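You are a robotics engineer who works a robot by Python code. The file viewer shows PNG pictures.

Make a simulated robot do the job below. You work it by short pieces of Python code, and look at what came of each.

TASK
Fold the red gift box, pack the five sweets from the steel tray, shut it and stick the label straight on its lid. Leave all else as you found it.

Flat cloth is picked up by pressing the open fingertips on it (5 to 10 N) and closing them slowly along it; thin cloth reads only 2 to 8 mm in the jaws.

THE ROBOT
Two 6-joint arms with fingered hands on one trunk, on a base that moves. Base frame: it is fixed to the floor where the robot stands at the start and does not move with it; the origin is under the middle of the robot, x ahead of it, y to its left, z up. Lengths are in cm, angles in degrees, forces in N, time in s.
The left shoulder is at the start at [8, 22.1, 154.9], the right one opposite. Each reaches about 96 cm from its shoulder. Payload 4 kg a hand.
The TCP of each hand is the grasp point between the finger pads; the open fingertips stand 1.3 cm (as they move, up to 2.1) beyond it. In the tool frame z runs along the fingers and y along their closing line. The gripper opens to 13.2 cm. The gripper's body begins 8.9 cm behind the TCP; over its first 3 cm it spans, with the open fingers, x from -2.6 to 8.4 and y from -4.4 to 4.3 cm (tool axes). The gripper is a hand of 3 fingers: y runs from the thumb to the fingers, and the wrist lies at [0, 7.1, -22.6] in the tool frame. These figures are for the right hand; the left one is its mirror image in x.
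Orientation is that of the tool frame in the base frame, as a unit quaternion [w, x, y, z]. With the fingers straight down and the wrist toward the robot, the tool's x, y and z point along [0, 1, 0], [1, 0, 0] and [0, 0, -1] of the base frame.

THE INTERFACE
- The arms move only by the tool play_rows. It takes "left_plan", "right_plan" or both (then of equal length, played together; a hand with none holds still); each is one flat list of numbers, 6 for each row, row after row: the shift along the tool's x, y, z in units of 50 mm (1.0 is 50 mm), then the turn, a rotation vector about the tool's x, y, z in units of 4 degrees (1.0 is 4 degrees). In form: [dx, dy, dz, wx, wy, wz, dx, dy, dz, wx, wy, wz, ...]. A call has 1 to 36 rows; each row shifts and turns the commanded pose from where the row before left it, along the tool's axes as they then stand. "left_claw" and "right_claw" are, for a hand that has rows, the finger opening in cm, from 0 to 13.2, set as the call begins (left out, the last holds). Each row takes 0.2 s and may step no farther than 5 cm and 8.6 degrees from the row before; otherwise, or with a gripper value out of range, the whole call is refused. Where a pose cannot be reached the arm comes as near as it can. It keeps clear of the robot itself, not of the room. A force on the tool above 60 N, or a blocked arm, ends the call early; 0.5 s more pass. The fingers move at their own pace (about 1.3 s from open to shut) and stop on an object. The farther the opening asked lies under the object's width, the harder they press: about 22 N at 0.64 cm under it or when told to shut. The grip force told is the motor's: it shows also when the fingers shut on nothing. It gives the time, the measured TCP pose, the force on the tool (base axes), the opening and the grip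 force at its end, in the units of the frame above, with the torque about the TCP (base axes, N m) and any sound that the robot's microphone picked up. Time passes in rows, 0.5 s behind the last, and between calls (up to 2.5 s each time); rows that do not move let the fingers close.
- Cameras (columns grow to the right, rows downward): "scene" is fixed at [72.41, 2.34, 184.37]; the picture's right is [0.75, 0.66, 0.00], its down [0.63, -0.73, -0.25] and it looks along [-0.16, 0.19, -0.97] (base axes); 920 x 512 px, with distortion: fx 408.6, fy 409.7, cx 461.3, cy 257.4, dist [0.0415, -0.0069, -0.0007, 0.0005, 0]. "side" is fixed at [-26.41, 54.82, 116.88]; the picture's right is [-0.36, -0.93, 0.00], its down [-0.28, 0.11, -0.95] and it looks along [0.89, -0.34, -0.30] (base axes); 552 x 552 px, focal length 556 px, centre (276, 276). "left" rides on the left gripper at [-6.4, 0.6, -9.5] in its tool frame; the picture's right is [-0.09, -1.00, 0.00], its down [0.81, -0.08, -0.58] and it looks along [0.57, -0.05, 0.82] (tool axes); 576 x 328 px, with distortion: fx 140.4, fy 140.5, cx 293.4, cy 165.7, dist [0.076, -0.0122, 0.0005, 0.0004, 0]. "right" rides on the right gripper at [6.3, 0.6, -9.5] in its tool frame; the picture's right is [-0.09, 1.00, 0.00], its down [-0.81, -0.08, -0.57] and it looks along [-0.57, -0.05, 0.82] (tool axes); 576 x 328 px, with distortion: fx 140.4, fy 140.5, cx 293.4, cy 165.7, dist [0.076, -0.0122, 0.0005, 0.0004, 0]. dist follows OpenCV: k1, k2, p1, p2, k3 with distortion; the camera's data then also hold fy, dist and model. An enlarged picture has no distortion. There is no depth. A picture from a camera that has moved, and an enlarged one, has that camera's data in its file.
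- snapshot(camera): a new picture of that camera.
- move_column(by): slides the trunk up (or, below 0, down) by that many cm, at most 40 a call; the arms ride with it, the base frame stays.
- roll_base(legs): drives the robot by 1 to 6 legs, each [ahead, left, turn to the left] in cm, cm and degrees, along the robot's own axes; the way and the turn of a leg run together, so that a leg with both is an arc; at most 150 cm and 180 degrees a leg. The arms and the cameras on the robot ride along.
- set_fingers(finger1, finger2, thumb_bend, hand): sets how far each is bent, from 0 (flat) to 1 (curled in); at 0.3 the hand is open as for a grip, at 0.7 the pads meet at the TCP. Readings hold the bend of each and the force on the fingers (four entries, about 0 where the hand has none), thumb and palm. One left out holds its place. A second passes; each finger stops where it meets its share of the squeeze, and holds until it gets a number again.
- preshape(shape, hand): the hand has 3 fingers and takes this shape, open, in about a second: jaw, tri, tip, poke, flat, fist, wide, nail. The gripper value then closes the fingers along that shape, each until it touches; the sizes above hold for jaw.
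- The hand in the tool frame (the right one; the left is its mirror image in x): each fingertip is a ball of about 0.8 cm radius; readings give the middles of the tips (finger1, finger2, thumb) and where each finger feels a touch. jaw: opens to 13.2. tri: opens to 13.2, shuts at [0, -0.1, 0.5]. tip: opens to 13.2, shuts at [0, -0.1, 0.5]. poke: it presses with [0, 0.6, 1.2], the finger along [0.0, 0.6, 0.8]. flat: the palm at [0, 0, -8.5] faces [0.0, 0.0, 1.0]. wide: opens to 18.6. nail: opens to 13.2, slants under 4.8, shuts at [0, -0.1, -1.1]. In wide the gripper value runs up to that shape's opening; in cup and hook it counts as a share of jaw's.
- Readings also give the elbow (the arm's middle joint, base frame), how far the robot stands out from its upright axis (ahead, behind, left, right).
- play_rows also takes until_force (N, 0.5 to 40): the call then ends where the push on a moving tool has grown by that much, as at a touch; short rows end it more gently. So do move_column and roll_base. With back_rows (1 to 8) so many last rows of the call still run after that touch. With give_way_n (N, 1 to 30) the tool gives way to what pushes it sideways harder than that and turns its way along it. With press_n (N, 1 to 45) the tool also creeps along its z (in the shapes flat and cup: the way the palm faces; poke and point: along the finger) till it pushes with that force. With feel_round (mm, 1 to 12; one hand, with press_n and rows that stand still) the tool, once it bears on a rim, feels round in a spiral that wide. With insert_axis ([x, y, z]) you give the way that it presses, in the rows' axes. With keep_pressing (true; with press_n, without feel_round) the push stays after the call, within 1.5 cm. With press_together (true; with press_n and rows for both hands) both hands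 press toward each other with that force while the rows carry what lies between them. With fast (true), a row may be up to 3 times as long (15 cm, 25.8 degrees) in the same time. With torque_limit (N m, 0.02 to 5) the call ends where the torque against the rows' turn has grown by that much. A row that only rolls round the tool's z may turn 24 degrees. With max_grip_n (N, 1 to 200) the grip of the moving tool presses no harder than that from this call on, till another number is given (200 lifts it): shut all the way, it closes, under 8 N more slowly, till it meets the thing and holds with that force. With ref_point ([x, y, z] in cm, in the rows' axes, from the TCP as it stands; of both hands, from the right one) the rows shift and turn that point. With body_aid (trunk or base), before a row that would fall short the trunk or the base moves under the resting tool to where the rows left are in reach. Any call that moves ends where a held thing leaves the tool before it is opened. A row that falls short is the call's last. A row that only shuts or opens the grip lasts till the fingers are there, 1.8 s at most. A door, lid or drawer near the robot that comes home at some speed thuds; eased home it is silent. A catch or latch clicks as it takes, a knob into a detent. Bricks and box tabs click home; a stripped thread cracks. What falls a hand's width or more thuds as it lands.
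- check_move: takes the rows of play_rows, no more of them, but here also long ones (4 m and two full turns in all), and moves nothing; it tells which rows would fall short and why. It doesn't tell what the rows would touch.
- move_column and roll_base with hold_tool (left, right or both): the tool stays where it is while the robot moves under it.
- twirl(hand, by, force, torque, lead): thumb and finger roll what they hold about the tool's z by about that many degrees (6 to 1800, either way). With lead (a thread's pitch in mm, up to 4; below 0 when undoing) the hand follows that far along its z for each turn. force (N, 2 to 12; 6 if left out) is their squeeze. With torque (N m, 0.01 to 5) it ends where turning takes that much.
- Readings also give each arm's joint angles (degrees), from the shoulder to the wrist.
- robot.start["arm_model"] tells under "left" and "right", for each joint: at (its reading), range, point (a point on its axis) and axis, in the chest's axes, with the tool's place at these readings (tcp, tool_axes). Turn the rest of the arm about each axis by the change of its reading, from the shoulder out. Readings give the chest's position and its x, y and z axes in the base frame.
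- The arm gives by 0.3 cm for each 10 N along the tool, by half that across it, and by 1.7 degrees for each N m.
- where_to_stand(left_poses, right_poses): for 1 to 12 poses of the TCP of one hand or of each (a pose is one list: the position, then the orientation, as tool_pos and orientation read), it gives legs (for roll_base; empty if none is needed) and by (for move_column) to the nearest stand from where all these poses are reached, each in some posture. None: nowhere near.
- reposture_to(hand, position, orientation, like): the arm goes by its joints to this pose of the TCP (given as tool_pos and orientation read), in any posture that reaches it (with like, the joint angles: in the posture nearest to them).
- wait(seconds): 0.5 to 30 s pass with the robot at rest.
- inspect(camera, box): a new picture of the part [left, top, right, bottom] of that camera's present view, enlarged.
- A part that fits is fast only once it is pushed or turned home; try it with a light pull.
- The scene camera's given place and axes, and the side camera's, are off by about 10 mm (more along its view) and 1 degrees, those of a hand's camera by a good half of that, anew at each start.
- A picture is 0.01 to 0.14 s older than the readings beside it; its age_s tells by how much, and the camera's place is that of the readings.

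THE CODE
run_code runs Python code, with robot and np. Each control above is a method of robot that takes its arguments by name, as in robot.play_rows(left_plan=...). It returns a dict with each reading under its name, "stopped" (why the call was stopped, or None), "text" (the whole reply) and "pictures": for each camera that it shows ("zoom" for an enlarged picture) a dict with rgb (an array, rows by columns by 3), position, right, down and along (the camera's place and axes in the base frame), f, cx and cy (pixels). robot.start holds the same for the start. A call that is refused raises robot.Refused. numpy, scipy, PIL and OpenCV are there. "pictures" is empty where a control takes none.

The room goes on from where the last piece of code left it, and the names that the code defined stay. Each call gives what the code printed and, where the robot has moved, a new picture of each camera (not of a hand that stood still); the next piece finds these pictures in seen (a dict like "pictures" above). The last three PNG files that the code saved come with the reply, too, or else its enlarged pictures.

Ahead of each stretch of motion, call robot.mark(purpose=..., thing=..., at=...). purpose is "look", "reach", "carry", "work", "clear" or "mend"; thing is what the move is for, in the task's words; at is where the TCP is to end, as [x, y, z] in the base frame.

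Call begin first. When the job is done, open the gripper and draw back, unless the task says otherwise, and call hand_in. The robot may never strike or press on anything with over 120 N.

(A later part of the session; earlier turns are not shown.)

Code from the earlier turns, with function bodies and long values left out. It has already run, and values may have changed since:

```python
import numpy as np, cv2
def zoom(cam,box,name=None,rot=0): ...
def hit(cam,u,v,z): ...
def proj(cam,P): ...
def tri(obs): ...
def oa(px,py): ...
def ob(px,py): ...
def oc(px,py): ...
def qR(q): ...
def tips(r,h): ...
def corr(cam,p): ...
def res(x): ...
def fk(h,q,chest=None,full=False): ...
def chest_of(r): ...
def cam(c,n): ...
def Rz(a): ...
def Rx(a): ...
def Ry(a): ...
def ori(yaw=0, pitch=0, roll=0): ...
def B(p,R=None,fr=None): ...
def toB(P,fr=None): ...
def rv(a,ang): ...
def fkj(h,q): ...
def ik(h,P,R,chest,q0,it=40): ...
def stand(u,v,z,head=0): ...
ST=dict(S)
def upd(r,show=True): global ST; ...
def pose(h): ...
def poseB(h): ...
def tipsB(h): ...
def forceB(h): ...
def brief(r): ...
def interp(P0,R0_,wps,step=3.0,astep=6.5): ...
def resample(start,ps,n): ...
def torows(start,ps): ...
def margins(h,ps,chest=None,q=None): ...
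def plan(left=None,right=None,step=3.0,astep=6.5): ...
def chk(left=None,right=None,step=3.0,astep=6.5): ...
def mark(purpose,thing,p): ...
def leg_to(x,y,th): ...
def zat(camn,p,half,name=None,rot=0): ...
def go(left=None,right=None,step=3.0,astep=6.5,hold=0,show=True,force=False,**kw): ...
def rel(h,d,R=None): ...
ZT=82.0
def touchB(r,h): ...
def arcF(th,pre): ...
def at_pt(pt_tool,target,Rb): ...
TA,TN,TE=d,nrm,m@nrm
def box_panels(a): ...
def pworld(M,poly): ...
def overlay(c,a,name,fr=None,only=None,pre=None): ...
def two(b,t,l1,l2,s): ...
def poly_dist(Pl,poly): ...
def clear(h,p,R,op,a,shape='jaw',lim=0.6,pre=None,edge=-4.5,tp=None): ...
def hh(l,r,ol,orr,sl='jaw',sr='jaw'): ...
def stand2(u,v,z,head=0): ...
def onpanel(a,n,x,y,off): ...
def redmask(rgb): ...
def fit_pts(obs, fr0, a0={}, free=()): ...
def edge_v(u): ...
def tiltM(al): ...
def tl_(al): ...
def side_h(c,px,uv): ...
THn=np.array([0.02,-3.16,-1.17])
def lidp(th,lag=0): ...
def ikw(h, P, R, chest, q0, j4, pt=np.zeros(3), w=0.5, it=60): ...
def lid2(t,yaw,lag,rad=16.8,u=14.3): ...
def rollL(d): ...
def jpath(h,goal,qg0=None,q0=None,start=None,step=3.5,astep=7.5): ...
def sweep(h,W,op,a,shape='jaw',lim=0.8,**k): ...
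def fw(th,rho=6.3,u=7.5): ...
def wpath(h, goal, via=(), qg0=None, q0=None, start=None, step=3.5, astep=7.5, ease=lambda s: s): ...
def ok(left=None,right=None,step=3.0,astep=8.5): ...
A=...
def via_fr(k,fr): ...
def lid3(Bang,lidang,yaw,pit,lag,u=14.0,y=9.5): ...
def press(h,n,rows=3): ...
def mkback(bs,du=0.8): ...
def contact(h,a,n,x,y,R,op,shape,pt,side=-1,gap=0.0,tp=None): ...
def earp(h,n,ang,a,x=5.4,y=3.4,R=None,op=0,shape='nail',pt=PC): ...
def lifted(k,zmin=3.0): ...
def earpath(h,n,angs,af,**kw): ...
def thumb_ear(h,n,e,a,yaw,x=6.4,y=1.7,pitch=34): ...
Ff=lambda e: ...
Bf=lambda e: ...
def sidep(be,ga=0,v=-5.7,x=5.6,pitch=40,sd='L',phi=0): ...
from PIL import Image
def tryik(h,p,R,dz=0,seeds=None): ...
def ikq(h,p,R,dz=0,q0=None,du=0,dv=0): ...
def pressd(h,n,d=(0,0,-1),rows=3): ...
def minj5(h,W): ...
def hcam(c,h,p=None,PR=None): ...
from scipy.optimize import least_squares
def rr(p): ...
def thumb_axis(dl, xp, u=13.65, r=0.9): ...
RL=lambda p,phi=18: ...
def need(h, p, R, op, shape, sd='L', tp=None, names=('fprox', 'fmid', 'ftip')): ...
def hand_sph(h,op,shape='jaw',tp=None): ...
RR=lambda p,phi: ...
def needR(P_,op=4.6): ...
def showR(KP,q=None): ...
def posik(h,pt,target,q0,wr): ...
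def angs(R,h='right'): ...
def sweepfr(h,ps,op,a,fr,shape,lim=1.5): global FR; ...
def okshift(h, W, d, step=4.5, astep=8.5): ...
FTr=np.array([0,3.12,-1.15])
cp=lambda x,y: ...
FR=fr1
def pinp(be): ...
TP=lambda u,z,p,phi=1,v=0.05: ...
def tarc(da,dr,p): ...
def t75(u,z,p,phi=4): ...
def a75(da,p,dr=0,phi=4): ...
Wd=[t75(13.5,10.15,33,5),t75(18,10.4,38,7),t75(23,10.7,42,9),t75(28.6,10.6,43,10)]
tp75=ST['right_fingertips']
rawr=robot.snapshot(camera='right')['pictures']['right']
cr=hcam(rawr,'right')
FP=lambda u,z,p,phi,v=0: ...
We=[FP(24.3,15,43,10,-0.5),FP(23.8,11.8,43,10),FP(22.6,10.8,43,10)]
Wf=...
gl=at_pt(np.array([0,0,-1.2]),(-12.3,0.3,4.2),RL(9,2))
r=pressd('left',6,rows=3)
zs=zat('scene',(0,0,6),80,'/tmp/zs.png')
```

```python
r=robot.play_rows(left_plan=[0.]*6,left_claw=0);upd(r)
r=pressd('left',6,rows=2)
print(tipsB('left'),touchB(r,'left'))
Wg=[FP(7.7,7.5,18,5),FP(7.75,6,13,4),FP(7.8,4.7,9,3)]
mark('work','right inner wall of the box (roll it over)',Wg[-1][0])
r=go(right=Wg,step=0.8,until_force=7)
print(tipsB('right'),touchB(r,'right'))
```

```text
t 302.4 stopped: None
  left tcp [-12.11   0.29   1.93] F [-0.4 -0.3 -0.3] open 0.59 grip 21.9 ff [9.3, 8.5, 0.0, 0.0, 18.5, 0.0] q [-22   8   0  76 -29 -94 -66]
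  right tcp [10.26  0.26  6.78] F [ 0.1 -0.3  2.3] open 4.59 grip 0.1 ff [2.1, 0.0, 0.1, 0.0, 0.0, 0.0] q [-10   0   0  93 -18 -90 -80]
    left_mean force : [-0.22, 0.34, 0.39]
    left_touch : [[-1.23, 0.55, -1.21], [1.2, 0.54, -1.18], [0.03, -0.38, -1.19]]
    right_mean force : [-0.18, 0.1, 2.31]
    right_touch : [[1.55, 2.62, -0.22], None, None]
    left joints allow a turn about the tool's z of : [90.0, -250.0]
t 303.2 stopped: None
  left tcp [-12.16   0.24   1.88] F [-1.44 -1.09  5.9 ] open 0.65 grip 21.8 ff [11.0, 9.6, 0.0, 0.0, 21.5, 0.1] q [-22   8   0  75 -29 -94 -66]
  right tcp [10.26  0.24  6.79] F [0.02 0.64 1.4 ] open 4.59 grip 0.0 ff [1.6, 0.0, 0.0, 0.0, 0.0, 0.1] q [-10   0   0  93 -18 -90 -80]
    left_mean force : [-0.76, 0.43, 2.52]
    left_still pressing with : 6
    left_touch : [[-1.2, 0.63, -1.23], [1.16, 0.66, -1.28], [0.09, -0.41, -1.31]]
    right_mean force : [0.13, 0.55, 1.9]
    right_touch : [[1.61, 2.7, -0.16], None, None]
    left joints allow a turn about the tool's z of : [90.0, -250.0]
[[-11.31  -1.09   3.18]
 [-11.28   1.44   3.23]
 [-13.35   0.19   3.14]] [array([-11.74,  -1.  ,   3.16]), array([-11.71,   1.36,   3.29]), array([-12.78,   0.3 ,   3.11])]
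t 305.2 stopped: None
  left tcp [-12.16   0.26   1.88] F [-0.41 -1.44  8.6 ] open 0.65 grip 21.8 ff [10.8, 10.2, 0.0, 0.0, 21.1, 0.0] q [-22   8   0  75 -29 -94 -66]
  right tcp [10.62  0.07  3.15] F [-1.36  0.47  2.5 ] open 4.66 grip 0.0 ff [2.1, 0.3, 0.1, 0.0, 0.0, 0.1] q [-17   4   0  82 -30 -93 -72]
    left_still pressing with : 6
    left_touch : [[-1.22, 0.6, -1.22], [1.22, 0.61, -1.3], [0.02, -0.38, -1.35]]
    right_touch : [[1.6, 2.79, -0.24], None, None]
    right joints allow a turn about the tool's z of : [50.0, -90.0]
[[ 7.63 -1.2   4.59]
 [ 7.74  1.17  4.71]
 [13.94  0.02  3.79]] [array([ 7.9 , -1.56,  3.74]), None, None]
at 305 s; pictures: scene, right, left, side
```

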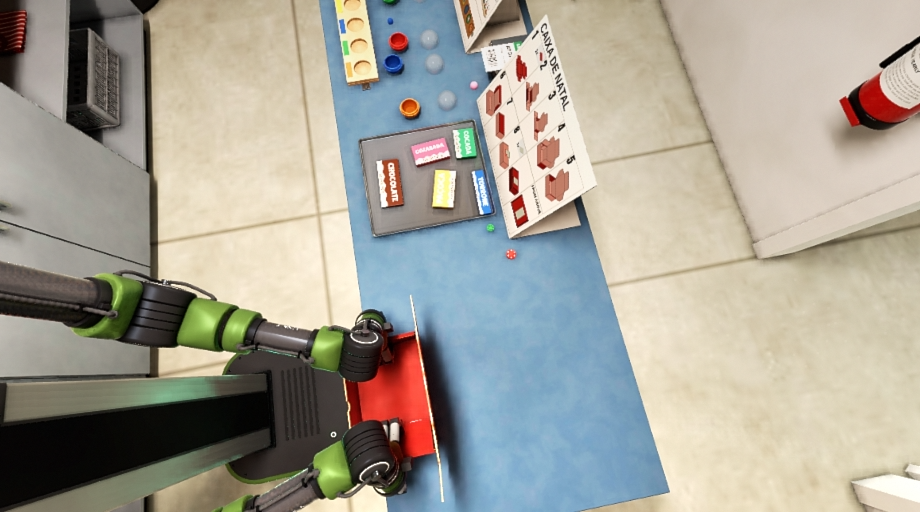

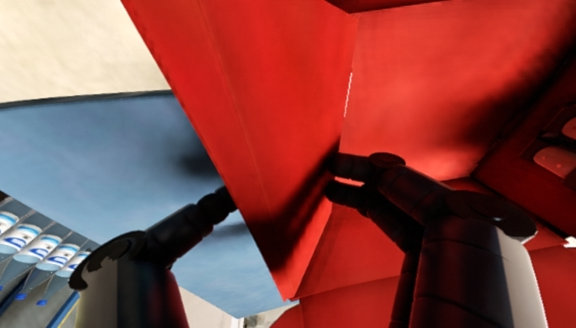

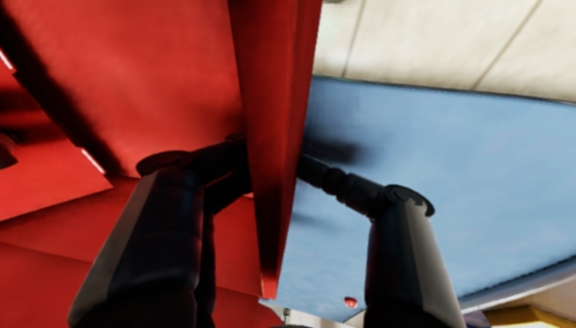

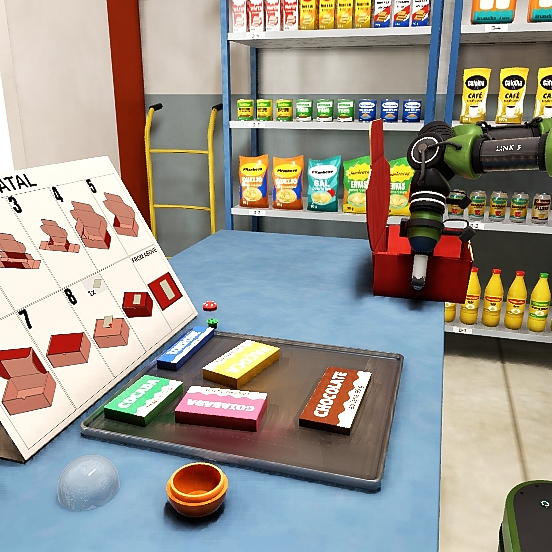

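```python
g=at_pt(np.array([0,-0.35,-1.15]),(11.8,0.1,2.45),RR(5,2))
mark('work','right inner wall of the box (press out against the ears)',g[0])
r=go(right=[g],step=0.45,hold=4,right_claw=0)
print(ST['right_bend'],tipsB('right'),touchB(r,'right'))
p0,Rn=poseB('right');piv=tipsB('right')[2]-np.array([0.7,0,0])
if ST['right_opening']>1.05:
    W=[(piv+Ry(t)@(p0-piv)+np.array([0,0,0.08]),Ry(t)@Rn) for t in (3,6,9,12)]
    print(angs(W[-1][1]))
    r=go(right=W,hold=2)
    print(ST['right_bend'],tipsB('right'),touchB(r,'right'))
zs=zat('scene',(11,3,4),30,'/tmp/zs.png')
```

```text
t 307.1 stopped: None
  left tcp [-12.16   0.26   1.89] F [-2.83  1.25  6.1 ] open 0.65 grip 22.0 ff [9.7, 9.5, 0.0, 0.0, 23.3, 0.0] q [-22   8   0  75 -29 -94 -66]
  right tcp [11.57  0.06  1.5 ] F [ 5.94 -4.53  9.4 ] open 2.64 grip 21.8 ff [6.5, 6.7, 0.0, 0.0, 18.6, 0.1] q [-18   6   0  76 -34 -92 -70]
    left_mean force : [-3.16, 2.85, 5.53]
    left_still pressing with : 6
    left_touch : [[-1.14, 0.62, -1.32], [1.18, 0.62, -1.31], [-0.1, -0.44, -1.25]]
    right_mean force : [3.23, -5.4, 7.44]
    right_touch : [[1.4, 1.68, -0.68], [-0.88, 1.65, -0.76], [0.04, -1.04, -1.55]]
    right joints allow a turn about the tool's z of : [250.0, -90.0]
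[0.67, 0.68, 0.49] [[ 9.46 -1.26  2.84]
 [ 9.37  1.25  3.02]
 [13.3  -0.02  2.79]] [array([ 9.95, -1.37,  2.26]), array([9.98, 0.9 , 2.42]), array([12.73, -0.03,  2.96])]
(17, 2, 0)
t 308.9 stopped: None
  left tcp [-12.2    0.27   1.88] F [-5.3  -0.12  6.6 ] open 0.65 grip 22.2 ff [9.3, 9.4, 0.0, 0.0, 24.4, 0.0] q [-22   8   0  75 -29 -94 -66]
  right tcp [11.55  0.17  1.74] F [7.52 0.17 2.3 ] open 2.3 grip 22.3 ff [3.8, 4.5, 0.0, 0.0, 18.0, 0.0] q [-12   4   0  80 -24 -87 -76]
    left_mean force : [-4.97, 3.41, 6.06]
    left_still pressing with : 6
    left_touch : [[-1.19, 0.61, -1.31], [1.25, 0.62, -1.31], [-0.01, -0.44, -1.29]]
    right_mean force : [6.83, -6.0, 1.42]
    right_touch : [[1.2, 1.35, -1.25], [-1.08, 1.44, -1.24], [-0.09, -0.72, -1.42]]
    right joints allow a turn about the tool's z of : [260.0, -80.0]
[0.69, 0.69, 0.51] [[ 9.94 -1.07  3.41]
 [ 9.95  1.31  3.62]
 [13.31  0.14  2.81]] [array([10.59, -1.08,  3.28]), array([10.52,  1.2 ,  3.37]), array([12.64,  0.21,  2.9 ])]
at 309 s; pictures: scene, right, side, zs.png
```

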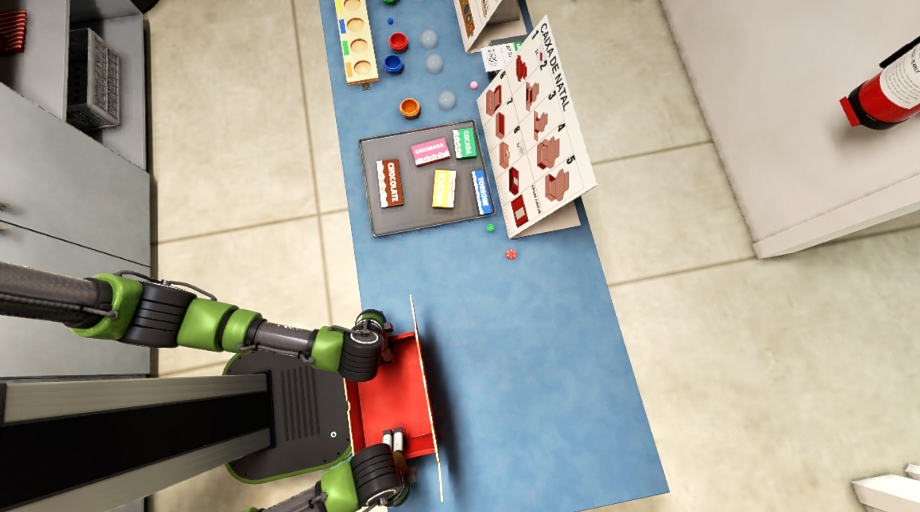

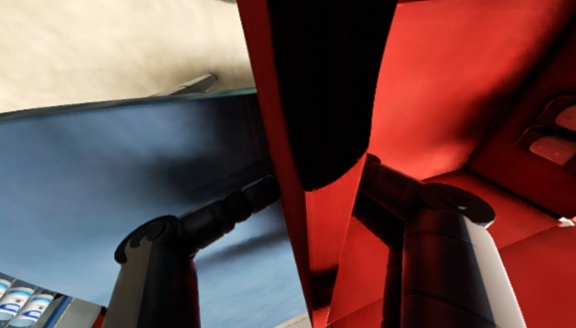

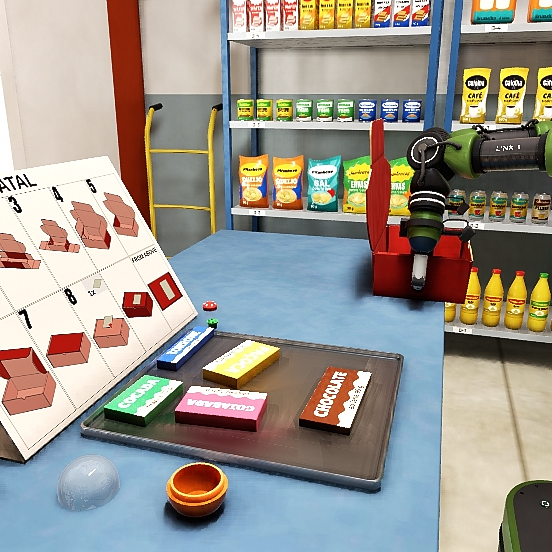

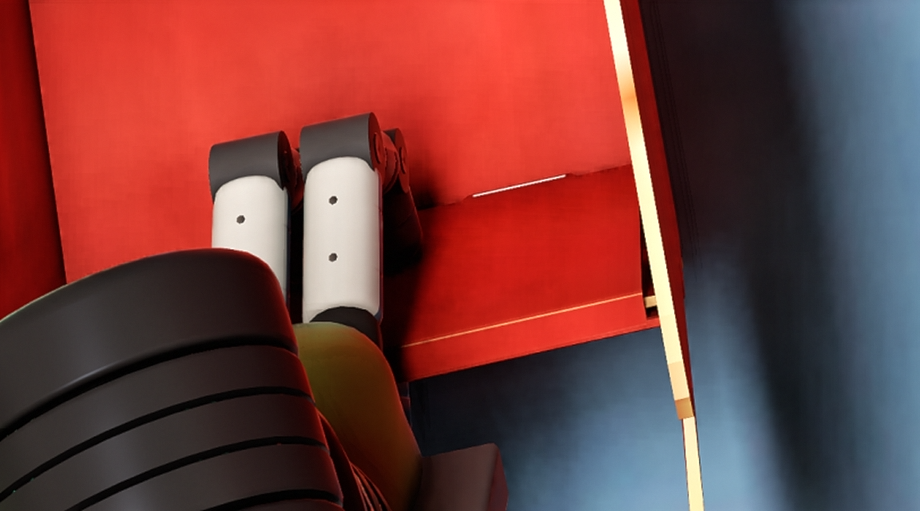

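```python
r=go(right=[rel('right',(0.7,-0.08,0.05))],step=0.18,hold=2)
print(ST['right_bend'],tipsB('right'),touchB(r,'right'))
zs=zat('scene',(11,3,4),30,'/tmp/zs.png')
```

```text
t 310.4 stopped: None
  left tcp [-12.19   0.28   1.9 ] F [-3.76 -0.84  6.3 ] open 0.6 grip 22.1 ff [9.9, 9.2, 0.0, 0.0, 23.5, 0.1] q [-22   8   0  75 -29 -94 -66]
  right tcp [11.98  0.06  1.68] F [ 3.08 -0.43  1.2 ] open 1.45 grip 21.6 ff [5.4, 6.2, 0.1, 0.0, 15.5, 0.0] q [-11   4   0  80 -24 -87 -77]
    left_mean force : [-2.56, 1.88, 6.33]
    left_still pressing with : 6
    left_touch : [[-1.29, 0.41, -1.38], [1.19, 0.49, -1.26], [-0.01, -0.37, -1.15]]
    right_mean force : [1.67, -1.84, 1.61]
    right_touch : [[1.18, 0.95, -1.42], [-1.21, 0.98, -1.39], [0.03, -0.45, -1.26]]
    right joints allow a turn about the tool's z of : [80.0, -80.0]
[0.71, 0.71, 0.56] [[10.74 -1.19  3.3 ]
 [10.86  1.16  3.46]
 [13.35 -0.02  2.83]] [array([11.46, -1.17,  3.26]), array([11.44,  1.21,  3.33]), array([12.77, -0.02,  2.76])]
at 310 s; pictures: scene, right, side, zs.png
```

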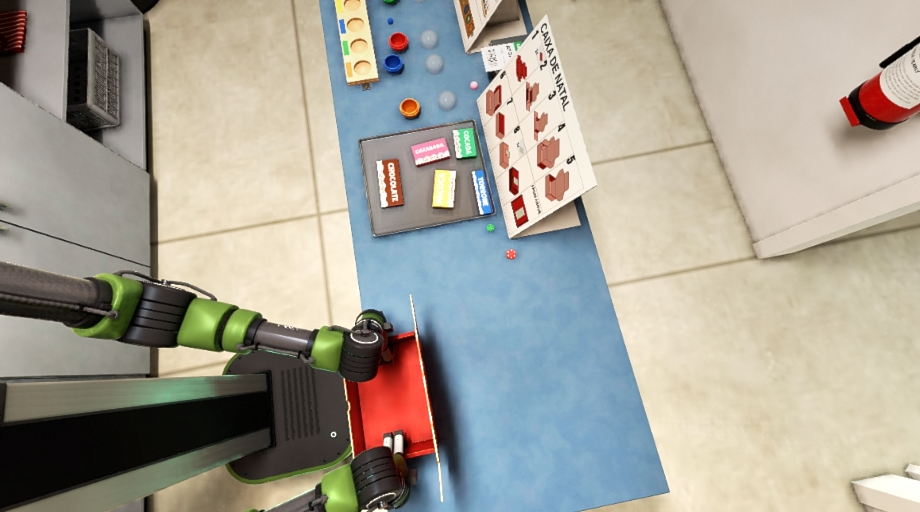

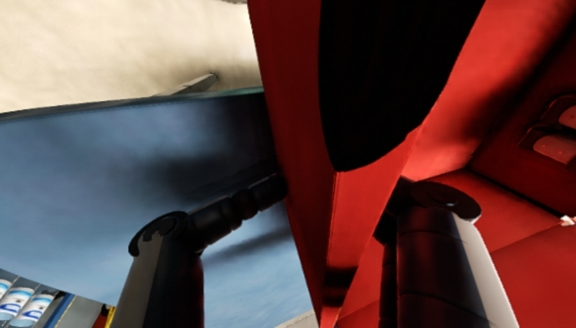

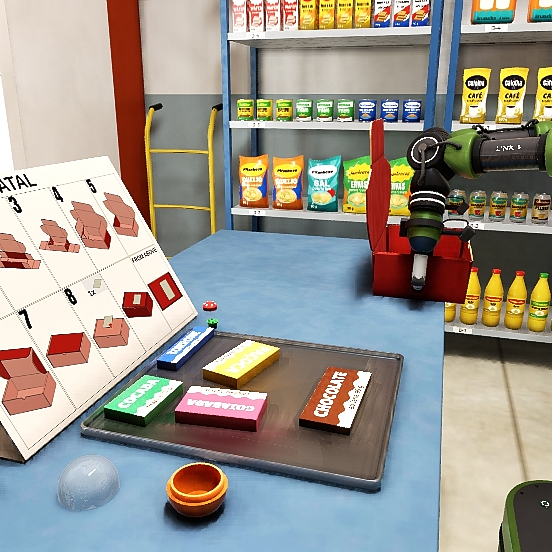

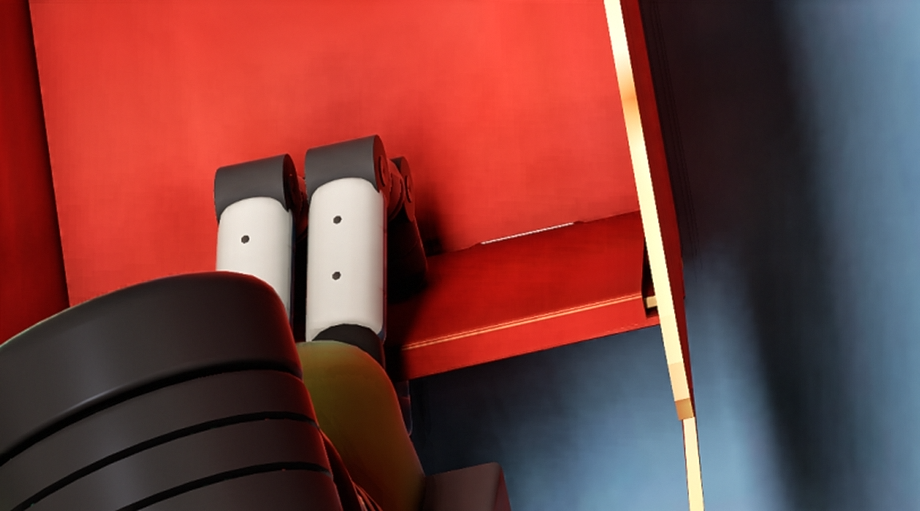

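```python
p0,Rn=poseB('right');piv=tipsB('right')[2]-np.array([0.7,0,0])
W=[(piv+Ry(t)@(p0-piv)+np.array([du,0,0]),Ry(t)@Rn) for t,du in ((1,0.17),(2,0.34),(3,0.5))]
r=go(right=W,hold=3)
print(ST['right_bend'],tipsB('right'),touchB(r,'right'))
zs=zat('scene',(11,3,4),30,'/tmp/zs.png')
```

```text
t 312.2 stopped: None
  left tcp [-12.18   0.31   1.9 ] F [-0.96 -0.22  6.5 ] open 0.59 grip 21.5 ff [11.1, 10.7, 0.0, 0.0, 21.5, 0.0] q [-23   8   0  75 -29 -94 -66]
  right tcp [12.27  0.06  1.77] F [-4.63  1.14  1.6 ] open 0.88 grip 21.9 ff [8.0, 10.1, 0.1, 0.0, 14.4, 0.0] q [ -9   3   0  81 -21 -86 -79]
    left_mean force : [0.0, -0.46, 6.69]
    left_still pressing with : 6
    left_touch : [[-1.21, 0.63, -1.31], [1.19, 0.61, -1.3], [0.05, -0.4, -1.18]]
    right_mean force : [-2.08, 2.38, 1.48]
    right_touch : [[1.12, 0.84, -1.4], [-1.21, 1.0, -1.36], [0.01, -0.17, -1.15]]
    right joints allow a turn about the tool's z of : [80.0, -80.0]
[0.72, 0.72, 0.58] [[11.35 -1.22  3.3 ]
 [11.32  1.22  3.4 ]
 [13.4   0.04  2.88]] [array([11.94, -1.12,  3.32]), array([11.79,  1.2 ,  3.43]), array([12.82,  0.  ,  2.8 ])]
at 312 s; pictures: scene, right, side, zs.png
```

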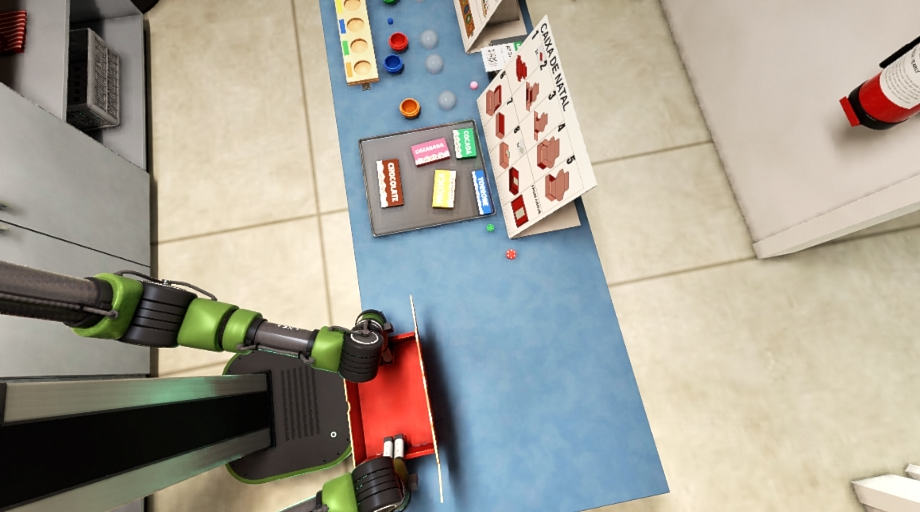

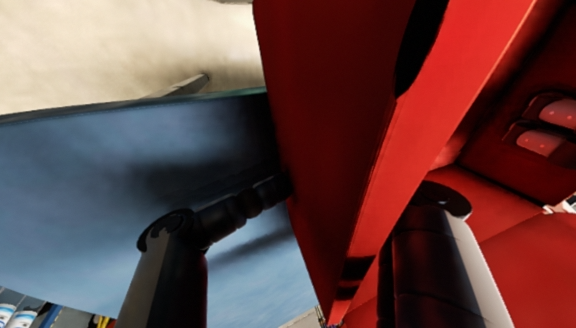

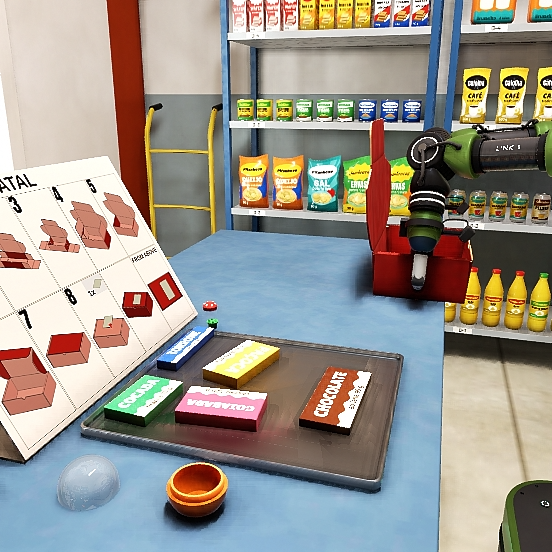

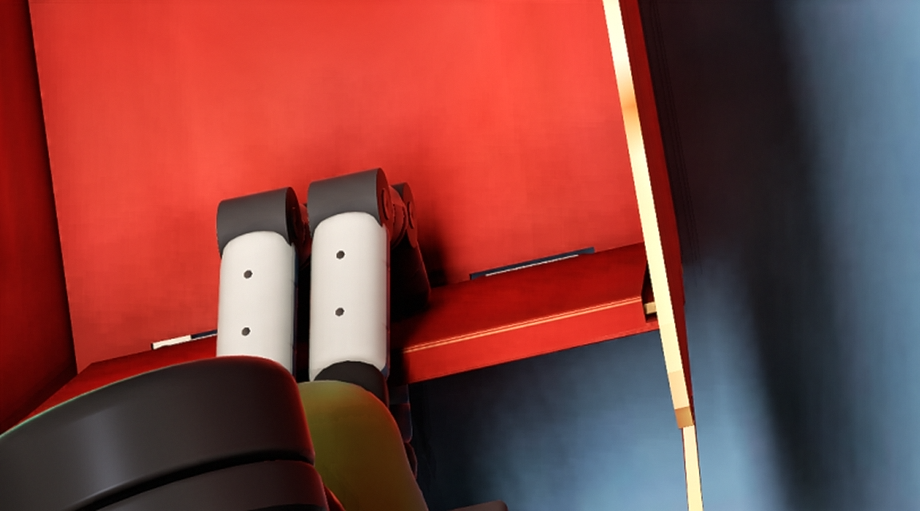

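```python
g=at_pt(np.array([0,0.4,-1.3]),(12.35,0.1,2.3),RR(1.5,2))
print(g[0],hh(poseB('left'),g,0.6,0.9,'nail','nail'))
mark('work','right inner wall of the box (press its top down)',g[0]-np.array([0,0,0.9]))
r=go(right=[g],step=0.4,astep=3.5,until_force=25)
if 'heard' not in r:
    dz=poseB('right')[0][2]-0.15
    r=go(right=[rel('right',(0,0,-dz))],step=0.2,right_claw=0,max_grip_n=10,until_force=20)
print(ST['right_bend'],tipsB('right'),touchB(r,'right'))
```

```text
[12.72  0.15  0.99] (3.0, 'housing', 'housing')
t 314.1 stopped: None
  left tcp [-12.16   0.31   1.91] F [1.01 1.14 5.7 ] open 0.59 grip 21.6 ff [11.0, 10.9, 0.1, 0.1, 21.3, 0.1] q [-23   8   0  75 -29 -94 -66]
  right tcp [12.49  0.11  1.47] F [-2.28 -5.11 16.3 ] open 0.97 grip 21.7 ff [9.4, 11.6, 0.0, 0.1, 18.5, 0.0] q [-18   6   0  75 -37 -93 -70]
    left_still pressing with : 6
    left_touch : [[-1.19, 0.58, -1.33], [1.17, 0.65, -1.26], [0.03, -0.36, -1.14]]
    right_touch : [[1.3, 0.78, -1.12], [-1.16, 0.79, -1.11], [0.02, -0.09, -1.46]]
    right joints allow a turn about the tool's z of : [250.0, -90.0]
    heard : click, click
[0.73, 0.73, 0.58] [[11.16 -1.16  2.88]
 [11.18  1.27  2.99]
 [13.22  0.08  2.87]] [array([11.74, -1.23,  2.57]), array([11.74,  1.23,  2.65]), array([12.63,  0.03,  2.92])]
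at 314 s; pictures: scene, right, side
```

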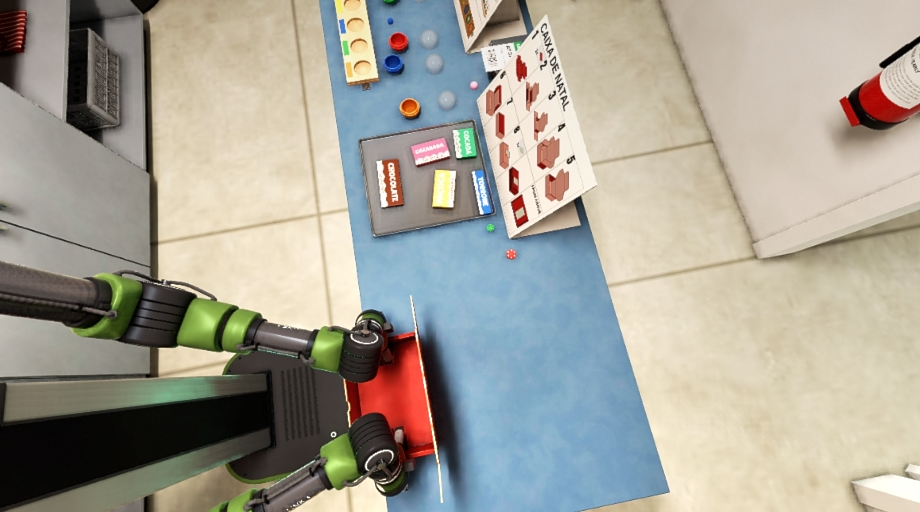

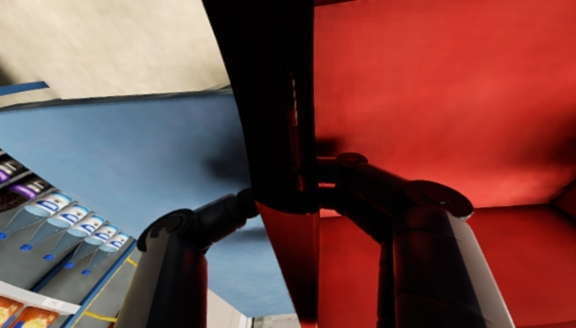

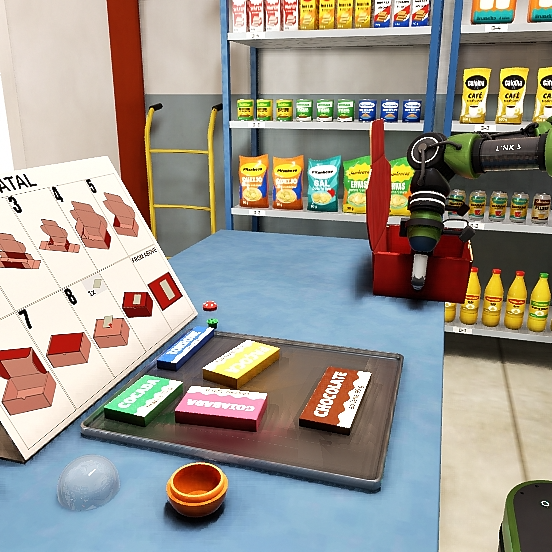

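```python
A.update(R=90,iR=180,FR=90,BR=90,F=87,B=87)
ts=cam(zoom('scene',[330,115,550,240],'/tmp/ts.png'),'scene')
td=cam(zoom('side',[80,320,260,500],'/tmp/td.png'),'side')
td2=cam(zoom('side',[230,310,410,490],'/tmp/td2.png'),'side')
```

```text
at 314 s; pictures: ts.png, td.png, td2.png
```

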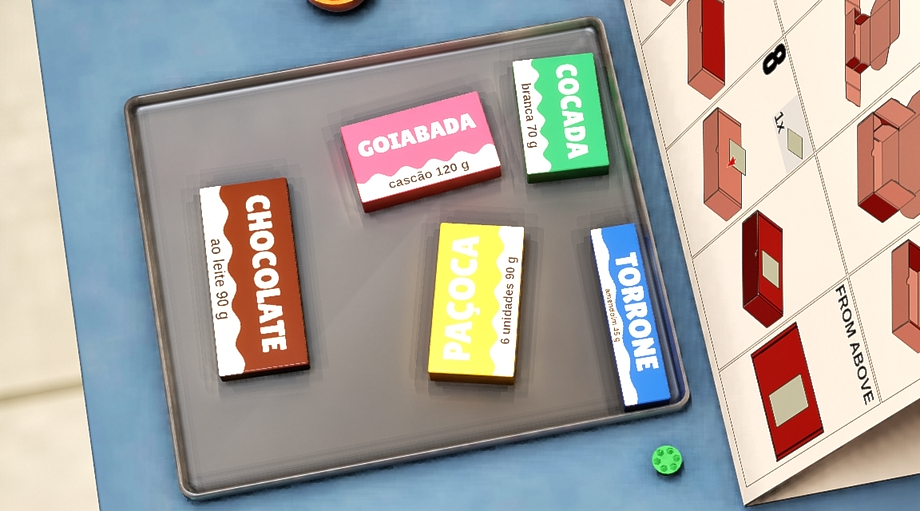

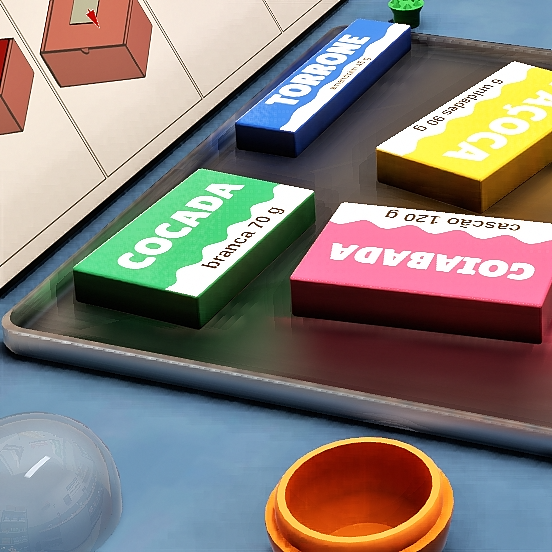

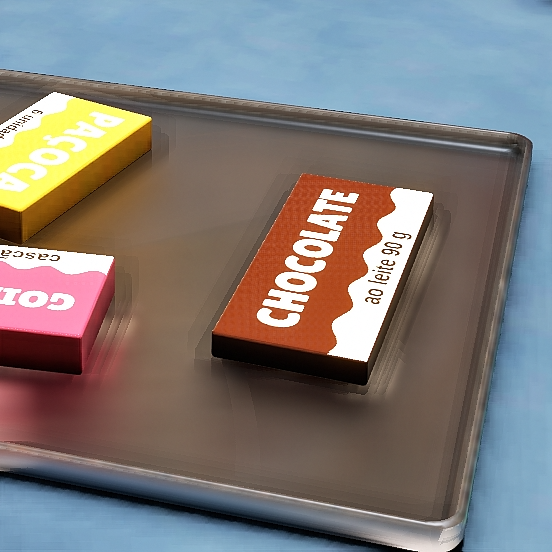

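```python
OB={'chocolate':[(ts,'TL',1,(199,188)),(ts,'TR',1,(286,178)),(ts,'BR',1,(309,364)),(ts,'BL',1,(220,376)),(td2,'TR',1,(211,332)),(td2,'TL',1,(368,362)),(td2,'BL',1,(434,193)),(td2,'BR',1,(301,174)),(td2,'TR',0,(212,356)),(td2,'TL',0,(367,385))],
'goiabada':[(ts,'TL',1,(341,127)),(ts,'TR',1,(479,92)),(ts,'BR',1,(501,166)),(ts,'BL',1,(362,203)),(td,'TR',1,(290,279)),(td,'TL',1,(543,306)),(td,'BR',1,(341,203)),(td,'TR',0,(292,316)),(td,'TL',0,(541,343)),(td2,'BL',1,(115,256))],
'cocada':[(ts,'TL',1,(513,60)),(ts,'TR',1,(593,53)),(ts,'BR',1,(609,165)),(ts,'BL',1,(527,174)),(td,'TR',1,(73,268)),(td,'TL',1,(198,298)),(td,'BL',1,(315,191)),(td,'BR',1,(199,168)),(td,'TR',0,(75,301)),(td,'TL',0,(199,329))],
'pacoca':[(ts,'TL',1,(440,223)),(ts,'TR',1,(524,226)),(ts,'BR',1,(515,376)),(ts,'BL',1,(428,372)),(td,'TR',1,(376,150)),(td,'TL',1,(481,180)),(td,'BR',1,(515,61)),(td,'TR',0,(378,182)),(td,'TL',0,(482,212)),(td2,'BL',1,(152,116))],
'torrone':[(ts,'TL',1,(591,228)),(ts,'TR',1,(636,224)),(ts,'BR',1,(671,399)),(ts,'BL',1,(624,405)),(td,'TR',1,(235,122)),(td,'TL',1,(295,132)),(td,'BL',1,(412,25)),(td,'BR',1,(357,19)),(td,'TR',0,(237,148)),(td,'TL',0,(297,158))]}
SG={'TL':(-1,1),'TR':(1,1),'BR':(1,-1),'BL':(-1,-1)}
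def corner(x,k,top): 
    s=SG[k];return np.r_[x[:2]+Rz(x[2])[:2,:2]@np.array([s[0]*x[3]/2,s[1]*x[4]/2]),x[6]+top*x[5]]
SW={}
for nme,ob in OB.items():
    c0_=hit(ts,*np.mean([o[3] for o in ob[:4]],0),84)
    f_=lambda x:np.concatenate([(proj(c,corner(x,k,t))[0]-p)/c['f']*np.linalg.norm(corner(x,k,t)-c['position']) for c,k,t,p in ob])
    s=least_squares(f_,[c0_[0],c0_[1],45,6,10,2,82.2]);x=s.x;SW[nme]=x
    print(nme,x,'res',np.abs(s.fun).max().round(2),'table a,n',round(x[:2]@TA[:2],1),round(x[:2]@TN[:2],1),'box frame',toB(np.r_[x[:2],x[6]]),'yaw in table axes',round(x[2]-np.degrees(np.arctan2(TN[1],TN[0])),1))
for nm,px in(('tray FL',(124,98)),('tray BL',(600,16)),('tray BR',(694,405)),('tray FR',(184,501))):
    p=hit(ts,*px,83.2);print(nm,p,round(p[:2]@TA[:2],1),round(p[:2]@TN[:2],1))
for nm,px in(('easel right foot',(745,505)),('easel foot 2',(627,5)),('green toy',(667,460))):
    p=hit(ts,*px,82.3);print(nm,p,round(p[:2]@TA[:2],1),round(p[:2]@TN[:2],1))
print('box a,n',np.array(FR[0])@TA[:2],np.array(FR[0])@TN[:2],'robot',np.array([31.92,-48.77])@TA[:2],np.array([31.92,-48.77])@TN[:2])
ls=cam(zoom('scene',[440,0,620,101],'/tmp/ls.png'),'scene')
ld=cam(zoom('side',[0,150,200,350],'/tmp/ld.png'),'side')
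l3=cam(zoom('side',[0,270,200,470],'/tmp/l3.png'),'side')
```

```text
chocolate [25.8  25.74 49.64  5.77 13.42  0.97 82.43] res 0.07 table a,n 4.6 36.2 box frame [-53.48   7.91   0.43] yaw in table axes -2.5
goiabada [28.08 39.57 57.37  9.5   5.72  1.56 82.44] res 0.06 table a,n -2.1 48.5 box frame [-60.01  20.32   0.44] yaw in table axes 5.2
cocada [33.36 47.63 47.86  5.45  8.45  1.35 82.51] res 0.07 table a,n -2.9 58.1 box frame [-60.66  29.92   0.51] yaw in table axes -4.3
pacoca [38.13 33.85 37.92  5.44 10.5   1.52 82.54] res 0.07 table a,n 9.3 50.1 box frame [-48.54  21.82   0.54] yaw in table axes -14.2
torrone [46.19 39.66 50.64  2.99 12.4   1.28 82.51] res 0.13 table a,n 12.1 59.7 box frame [-45.63  31.32   0.51] yaw in table axes -1.5
tray FL [10.17 29.48 83.2 ] -10.1 29.5
tray BL [30.33 55.23 83.2 ] -10.0 62.2
tray BR [53.24 37.71 83.2 ] 18.9 62.5
tray FR [33.1 11.7 83.2] 18.9 29.6
easel right foot [59.84 34.95 82.3 ] 25.8 64.3
easel foot 2 [30.81 57.57 82.3 ] -11.0 64.4
green toy [54.17 34.01 82.3 ] 21.9 60.1
box a,n 58.139766755529145 28.939622078083683 robot 55.13690621403112 -18.902932924420394
at 314 s; pictures: ls.png, ld.png, l3.png
```

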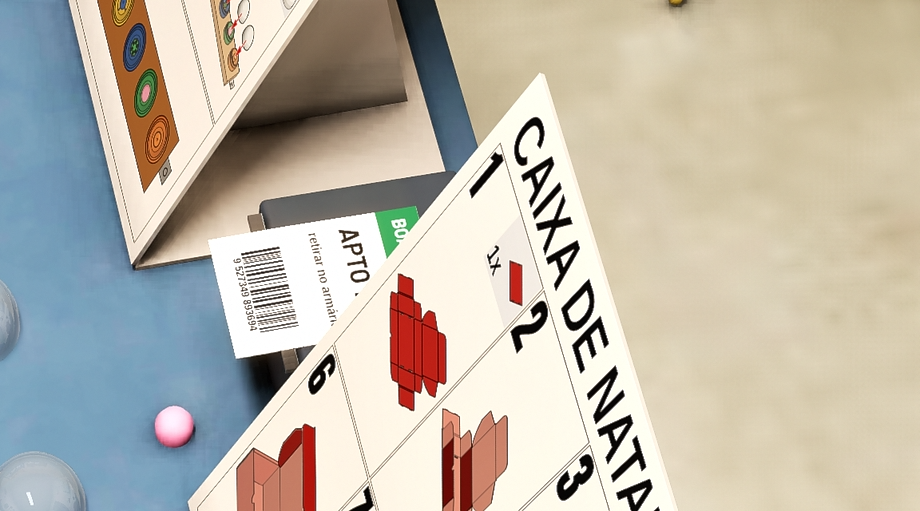

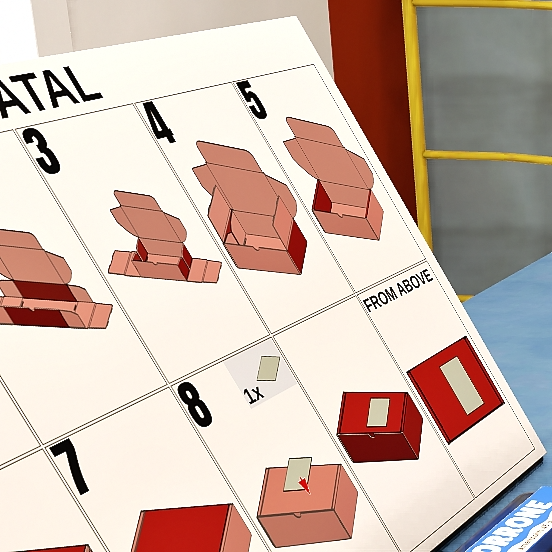

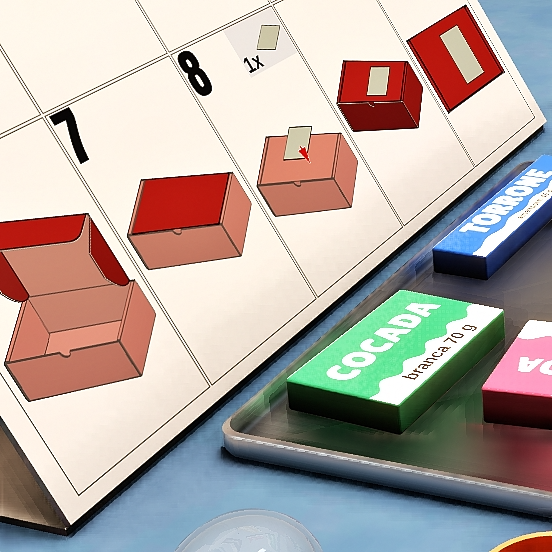

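```python
TH0=np.degrees(np.arctan2(TA[1],TA[0]));TA2=np.array(TA[:2]);TN2=np.array(TN[:2])
def TW(a,n,z): return np.r_[a*TA2+n*TN2,ZT+z]
def WT(P): return np.array([P[:2]@TA2,P[:2]@TN2,P[2]-ZT])
RT=Rz(TH0)
print(TH0,ST['chest position'],ST['robot x, y, heading'],ST['trunk travel left (down, up)'])
def chestT(a,n,hd,z): return (TW(a,n,z-ZT),Rz(TH0+90+hd))
def reachT(h,p,R,chs):
    best=(-99,None)
    for j6 in(-120,-40,60):
        q,e,m=ik(h,TW(*p),RT@R,chs,[0,10,0,70,0,-80,j6],it=45)
        if e<0.1 and q[5]<-8 and abs(q[4])<150:
            m=min(m,q[3]-14+6,q[1]+22+6)
            if m>best[0]: best=(m,q)
        if best[0]>10: break
    return best
IT={k:dict(c=WT(np.r_[x[:2],x[6]]),yaw=x[2]-TH0-90,dn=x[3],da=x[4],h=x[5]) for k,x in SW.items()}
for k,v in IT.items(): print(k,v)
def picks(k,h):
    it=IT[k];s=-1 if h=='left' else 1;o=[]
    p=it['c']+np.array([0,0,1.0])
    if it['dn']<10.8: o+=[('n',p,Rz(it['yaw'])@ori(s*180,0)),('n0',p,Rz(it['yaw'])@ori(0,0))]
    if it['da']<10.8: o+=[('a',p,Rz(it['yaw'])@Rx(8)@ori(s*90,0))]
    return o
import time
t0=time.time()
for ra,rn,hd,z in[(25,-10,0,148),(25,-6,0,146),(20,-6,0,146),(15,-6,0,146),(25,-6,12,146),(30,-6,12,146),(20,-6,-10,146),(28,-2,0,146),(28,-2,10,146)]:
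    chs=chestT(ra,rn,hd,z);o=[]
    for k in IT:
        o.append(k[:4]+':'+' '.join(f"{h[0]}{g}{round(m)}" for h in('left','right') for g,p,R in picks(k,h) for m,q in[reachT(h,p,R,chs)] if m>0))
    print((ra,rn,hd,z),' | '.join(o))
print(time.time()-t0)
```

```text
-37.87164834423188 [32.02, -48.9, 151.73] [31.91, -48.77, 52.2] [-77.0, 7.0]
chocolate {'c': array([ 4.57, 36.16,  0.43]), 'yaw': np.float64(-2.490427363964926), 'dn': np.float64(5.77262456236559), 'da': np.float64(13.416821167650793), 'h': np.float64(0.9719652450345712)}
goiabada {'c': array([-2.12, 48.48,  0.44]), 'yaw': np.float64(5.243940899123729), 'dn': np.float64(9.501460014397628), 'da': np.float64(5.723412032485368), 'h': np.float64(1.5618970069290143)}
cocada {'c': array([-2.9 , 58.08,  0.51]), 'yaw': np.float64(-4.267070453631504), 'dn': np.float64(5.453825231615565), 'da': np.float64(8.45133153020597), 'h': np.float64(1.3491218606751003)}
pacoca {'c': array([ 9.32, 50.12,  0.54]), 'yaw': np.float64(-14.204735834990544), 'dn': np.float64(5.437713506335225), 'da': np.float64(10.502730405296997), 'h': np.float64(1.5170592247259407)}
torrone {'c': array([12.11, 59.66,  0.51]), 'yaw': np.float64(-1.4839328252821673), 'dn': np.float64(2.989787311848545), 'da': np.float64(12.401260982889523), 'h': np.float64(1.2838169449032941)}
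(25, -10, 0, 148) choc:rn44 | goia:ln010 la31 | coca:ln9 la25 | paco:ln4 la36 | torr:ln5
(25, -6, 0, 146) choc:rn48 rn017 | goia:la26 | coca:ln8 la39 | paco:ln2 la31 rn32 | torr:ln4
(20, -6, 0, 146) choc:ln5 rn42 rn07 | goia:la22 rn20 | coca:la35 | paco:la28 rn46 | torr:ln12 rn18
(15, -6, 0, 146) choc:ln15 rn35 rn01 | goia:ln9 la19 rn41 | coca:la33 | paco:ln02 la25 rn50 ra17 | torr:ln19 rn33
(25, -6, 12, 146) choc:rn42 rn08 | goia:ln04 la28 rn25 | coca:ln7 la29 | paco:ln1 la33 rn49 | torr:ln6 rn33
(30, -6, 12, 146) choc:ln1 rn44 rn017 | goia:ln07 la32 | coca:ln14 la29 | paco:ln9 la36 rn36 | torr:
(20, -6, -10, 146) choc:ln3 rn46 rn015 | goia:la22 | coca:ln2 ln07 la33 | paco:la26 rn30 | torr:ln10
(28, -2, 0, 146) choc:ln0 rn44 rn018 | goia:ln0 la27 | coca:ln13 la38 | paco:ln7 la31 rn35 | torr:
(28, -2, 10, 146) choc:rn41 rn011 | goia:la28 rn16 | coca:ln11 la40 | paco:ln5 la32 rn47 | torr:ln1 rn35
16.227336406707764
at 314 s; pictures: none, as the robot has not moved
```

```python
def lidA(th,ph=0,ps=0,**k): return dict(A,B=87,lid=93-th,dL=ph,dR=ph,tuck=ps,**k)
def flapR(h,th,ph,phi=40,pit=10,follow=1.0):
    s=-1 if h=='left' else 1
    return Rx((90-th)*follow)@Rz(s*(90-ph))@Rx(phi)@ori(s*90,pit)
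def flapP(h,th,ph,x=4.8,y=11,off=0,**k):
    s=-1 if h=='left' else 1
    return at_pt(np.array([0,0,-1.2]),onpanel(lidA(th,ph),'dL' if s<0 else 'dR',s*x,y,off),flapR(h,th,ph,**k))
def tuckP(th,ps,x,phi): return at_pt(THn,onpanel(lidA(th,92,ps),'tuck',2,x,-0.95),Rx(phi)@ori(180,0))
def reachB(h,P_,bx,chs):
    Rb=Rz(bx[2]);return reachT(h,np.array([bx[0],bx[1],0])+Rb@np.array(P_[0]),Rb@P_[1],chs)
tests=[('left',((-4.4,0,1.5),ori(-90,0))),('left',((4.4,0,1.5),ori(-90,0))),('right',((4.4,0,1.5),ori(90,0))),('right',((-4.4,0,4),ori(90,0)))]
tests+=[(h,flapP(h,th,ph,pit=pt)) for h in('left','right') for th,ph,pt in((93,0,0),(93,45,5),(93,92,10),(68,92,10),(48,92,10))]
tests+=[('right',tuckP(55,0,6,28)),('right',tuckP(50,85,5,40)),('right',tuckP(24,108,4,50)),('left',((-4,-4,9.5),Rx(15)@ori(-90,10)))]
for st_,bx in[((20,-6,0,146),(40,43,0)),((20,-6,0,150),(40,43,0)),((20,-6,0,150),(38,43,-12)),((22,-6,5,149),(38,45,0)),((38,-6,0,152),(38,45,0))]:
    chs=chestT(*st_);print(st_,bx,[round(reachB(h,P_,bx,chs)[0]) for h,P_ in tests])
```

```text
(20, -6, 0, 146) (40, 43, 0) [-99, -99, 20, 10, 21, 33, 10, 20, 22, 4, 21, 23, 4, 1, -8, -11, -99, 2]
(20, -6, 0, 150) (40, 43, 0) [-99, -99, 25, 15, 18, 32, 14, 23, 23, 9, 19, 21, 5, 3, -8, -99, -99, 8]
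(20, -6, 0, 150) (38, 43, -12) [-99, -99, 16, 9, 1, 36, 25, 27, 26, -1, 22, 18, 2, 1, 2, -6, -2, 14]
(22, -6, 5, 149) (38, 45, 0) [-99, -99, 21, 12, 13, 35, 17, 29, 30, 5, 24, 21, 4, 2, 1, -9, -6, 9]
(38, -6, 0, 152) (38, 45, 0) [19, 16, 19, 17, -8, 26, 27, 13, 13, -8, 26, 27, 13, 13, 16, 9, 12, 16]
at 314 s; pictures: none, as the robot has not moved
```

```python
for z in(86,90,94):
    a_,b_=hit(ls,209,241,z),hit(ls,233,358,z);print(z,WT(a_),WT(b_),np.linalg.norm(a_-b_))
def tuckL(th,ps,x,phi,yaw=-180): return at_pt(THn,onpanel(lidA(th,92,ps),'tuck',-2,x,-0.95),Rx(phi)@ori(yaw,0))
def pk(k,h,g):
    for gg,p,R in picks(k,h):
        if gg==g: return (p,R)
sw_t=[('right',pk('chocolate','right','n')),('right',pk('pacoca','right','n')),('right',pk('torrone','right','n')),('left',pk('goiabada','left','a')),('left',pk('cocada','left','a')),('left',((-27,66,8),Rx(55)@ori(-180,0)))]
bx_t=[('right',((4.6,0,1.5),ori(90,0))),('right',((4.6,0,14),Rx(10)@ori(90,0))),('left',((-5.4,0,1.5),ori(-180,0))),('left',((-5.4,0,13),ori(-180,0)))]
lid_t=[(h,flapP(h,th,ph,pit=pt,follow=0.7)) for h in('left','right') for th,ph,pt in((93,0,0),(93,92,10),(48,92,10))]+[('left',tuckL(55,0,6,28)),('left',tuckL(24,108,4,50)),('right',((4,-4,9.5),Rx(15)@ori(90,10)))]
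for st_,bx in[((19,-6,0,147),(42,46,0)),((19,-4,0,149),(42,47,0)),((17,-4,0,149),(41,47,0)),((17,-2,0,151.7),(41,48,0)),((20,-4,6,149),(42,47,0))]:
    chs=chestT(*st_);print(st_,bx,[round(reachT(h,np.array(P_[0]),P_[1],chs)[0]) for h,P_ in sw_t],[round(reachB(h,P_,bx,chs)[0]) for h,P_ in bx_t],[round(reachB(h,P_,bx,chs)[0]) for h,P_ in lid_t])
```

```text
86 [-29.85  68.1    4.  ] [-22.1   67.83   4.  ] 7.74894849680573
90 [-26.4   67.21   8.  ] [-18.97  66.95   8.  ] 7.434080805838798
94 [-22.95  66.32  12.  ] [-15.84  66.07  12.  ] 7.119213114871874
(19, -6, 0, 147) (42, 46, 0) [41, 46, 16, 23, 36, 34] [25, 16, 42, 41] [22, 13, 24, 10, 27, 6, 39, 35, 23]
(19, -4, 0, 149) (42, 47, 0) [39, 45, 19, 24, 37, 32] [27, 18, 38, 43] [21, 14, 24, 12, 25, 6, 39, 34, 21]
(17, -4, 0, 149) (41, 47, 0) [37, 50, 27, 23, 36, 31] [28, 19, 35, 44] [22, 14, 23, 13, 25, 6, 39, 34, 21]
(17, -2, 0, 151.7) (41, 48, 0) [36, 47, 24, 26, 39, 28] [32, 22, 26, 47] [21, 16, 24, 16, 23, -99, 40, 32, 19]
(20, -4, 6, 149) (42, 47, 0) [37, 49, 32, 26, 38, 22] [26, 18, 32, 42] [19, 17, 27, 11, 22, 3, 40, 31, 17]
at 314 s; pictures: none, as the robot has not moved
```

```python
def toT(P): return WT(np.array(P,float))
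def markW(purpose,thing,P): robot.mark(purpose=purpose,thing=thing,at=[float(x) for x in P])
relL=poseB('left');relR=poseB('right')
markW('carry','the box',TW(41+12.5,48,1.3))
r=go(left=[rel('left',(0,1.0,2.2)),rel('left',(0,3,2.4))],right=[rel('right',(0,1.0,2.6)),rel('right',(0,3,2.8))],step=1.0)
zd=zat('side',(-12,3,5),70,'/tmp/zd.png')
```

```text
t 315.8 stopped: None
  left tcp [-12.04   3.13   4.11] F [ 3.34  0.4  -0.8 ] open 0.5 grip 22.2 ff [10.8, 11.0, 0.1, 0.1, 18.6, 0.0] q [-21  12   0  74 -29 -96 -68]
  right tcp [12.82  3.05  3.67] F [-3.38  0.32  0.9 ] open 0.68 grip 21.6 ff [8.3, 10.0, 0.0, 0.0, 15.1, 0.0] q [-17  10   0  75 -37 -95 -73]
    left_touch : [[-1.24, 0.7, -1.17], [1.23, 0.52, -1.18], [-0.01, -0.49, -1.21]]
    right_touch : [[1.26, 0.77, -1.2], [-1.13, 0.83, -1.14], [0.05, -0.09, -1.31]]
    left joints allow a turn about the tool's z of : [90.0, -50.0]
    right joints allow a turn about the tool's z of : [50.0, -90.0]
at 316 s; pictures: scene, right, left, side, zd.png
```

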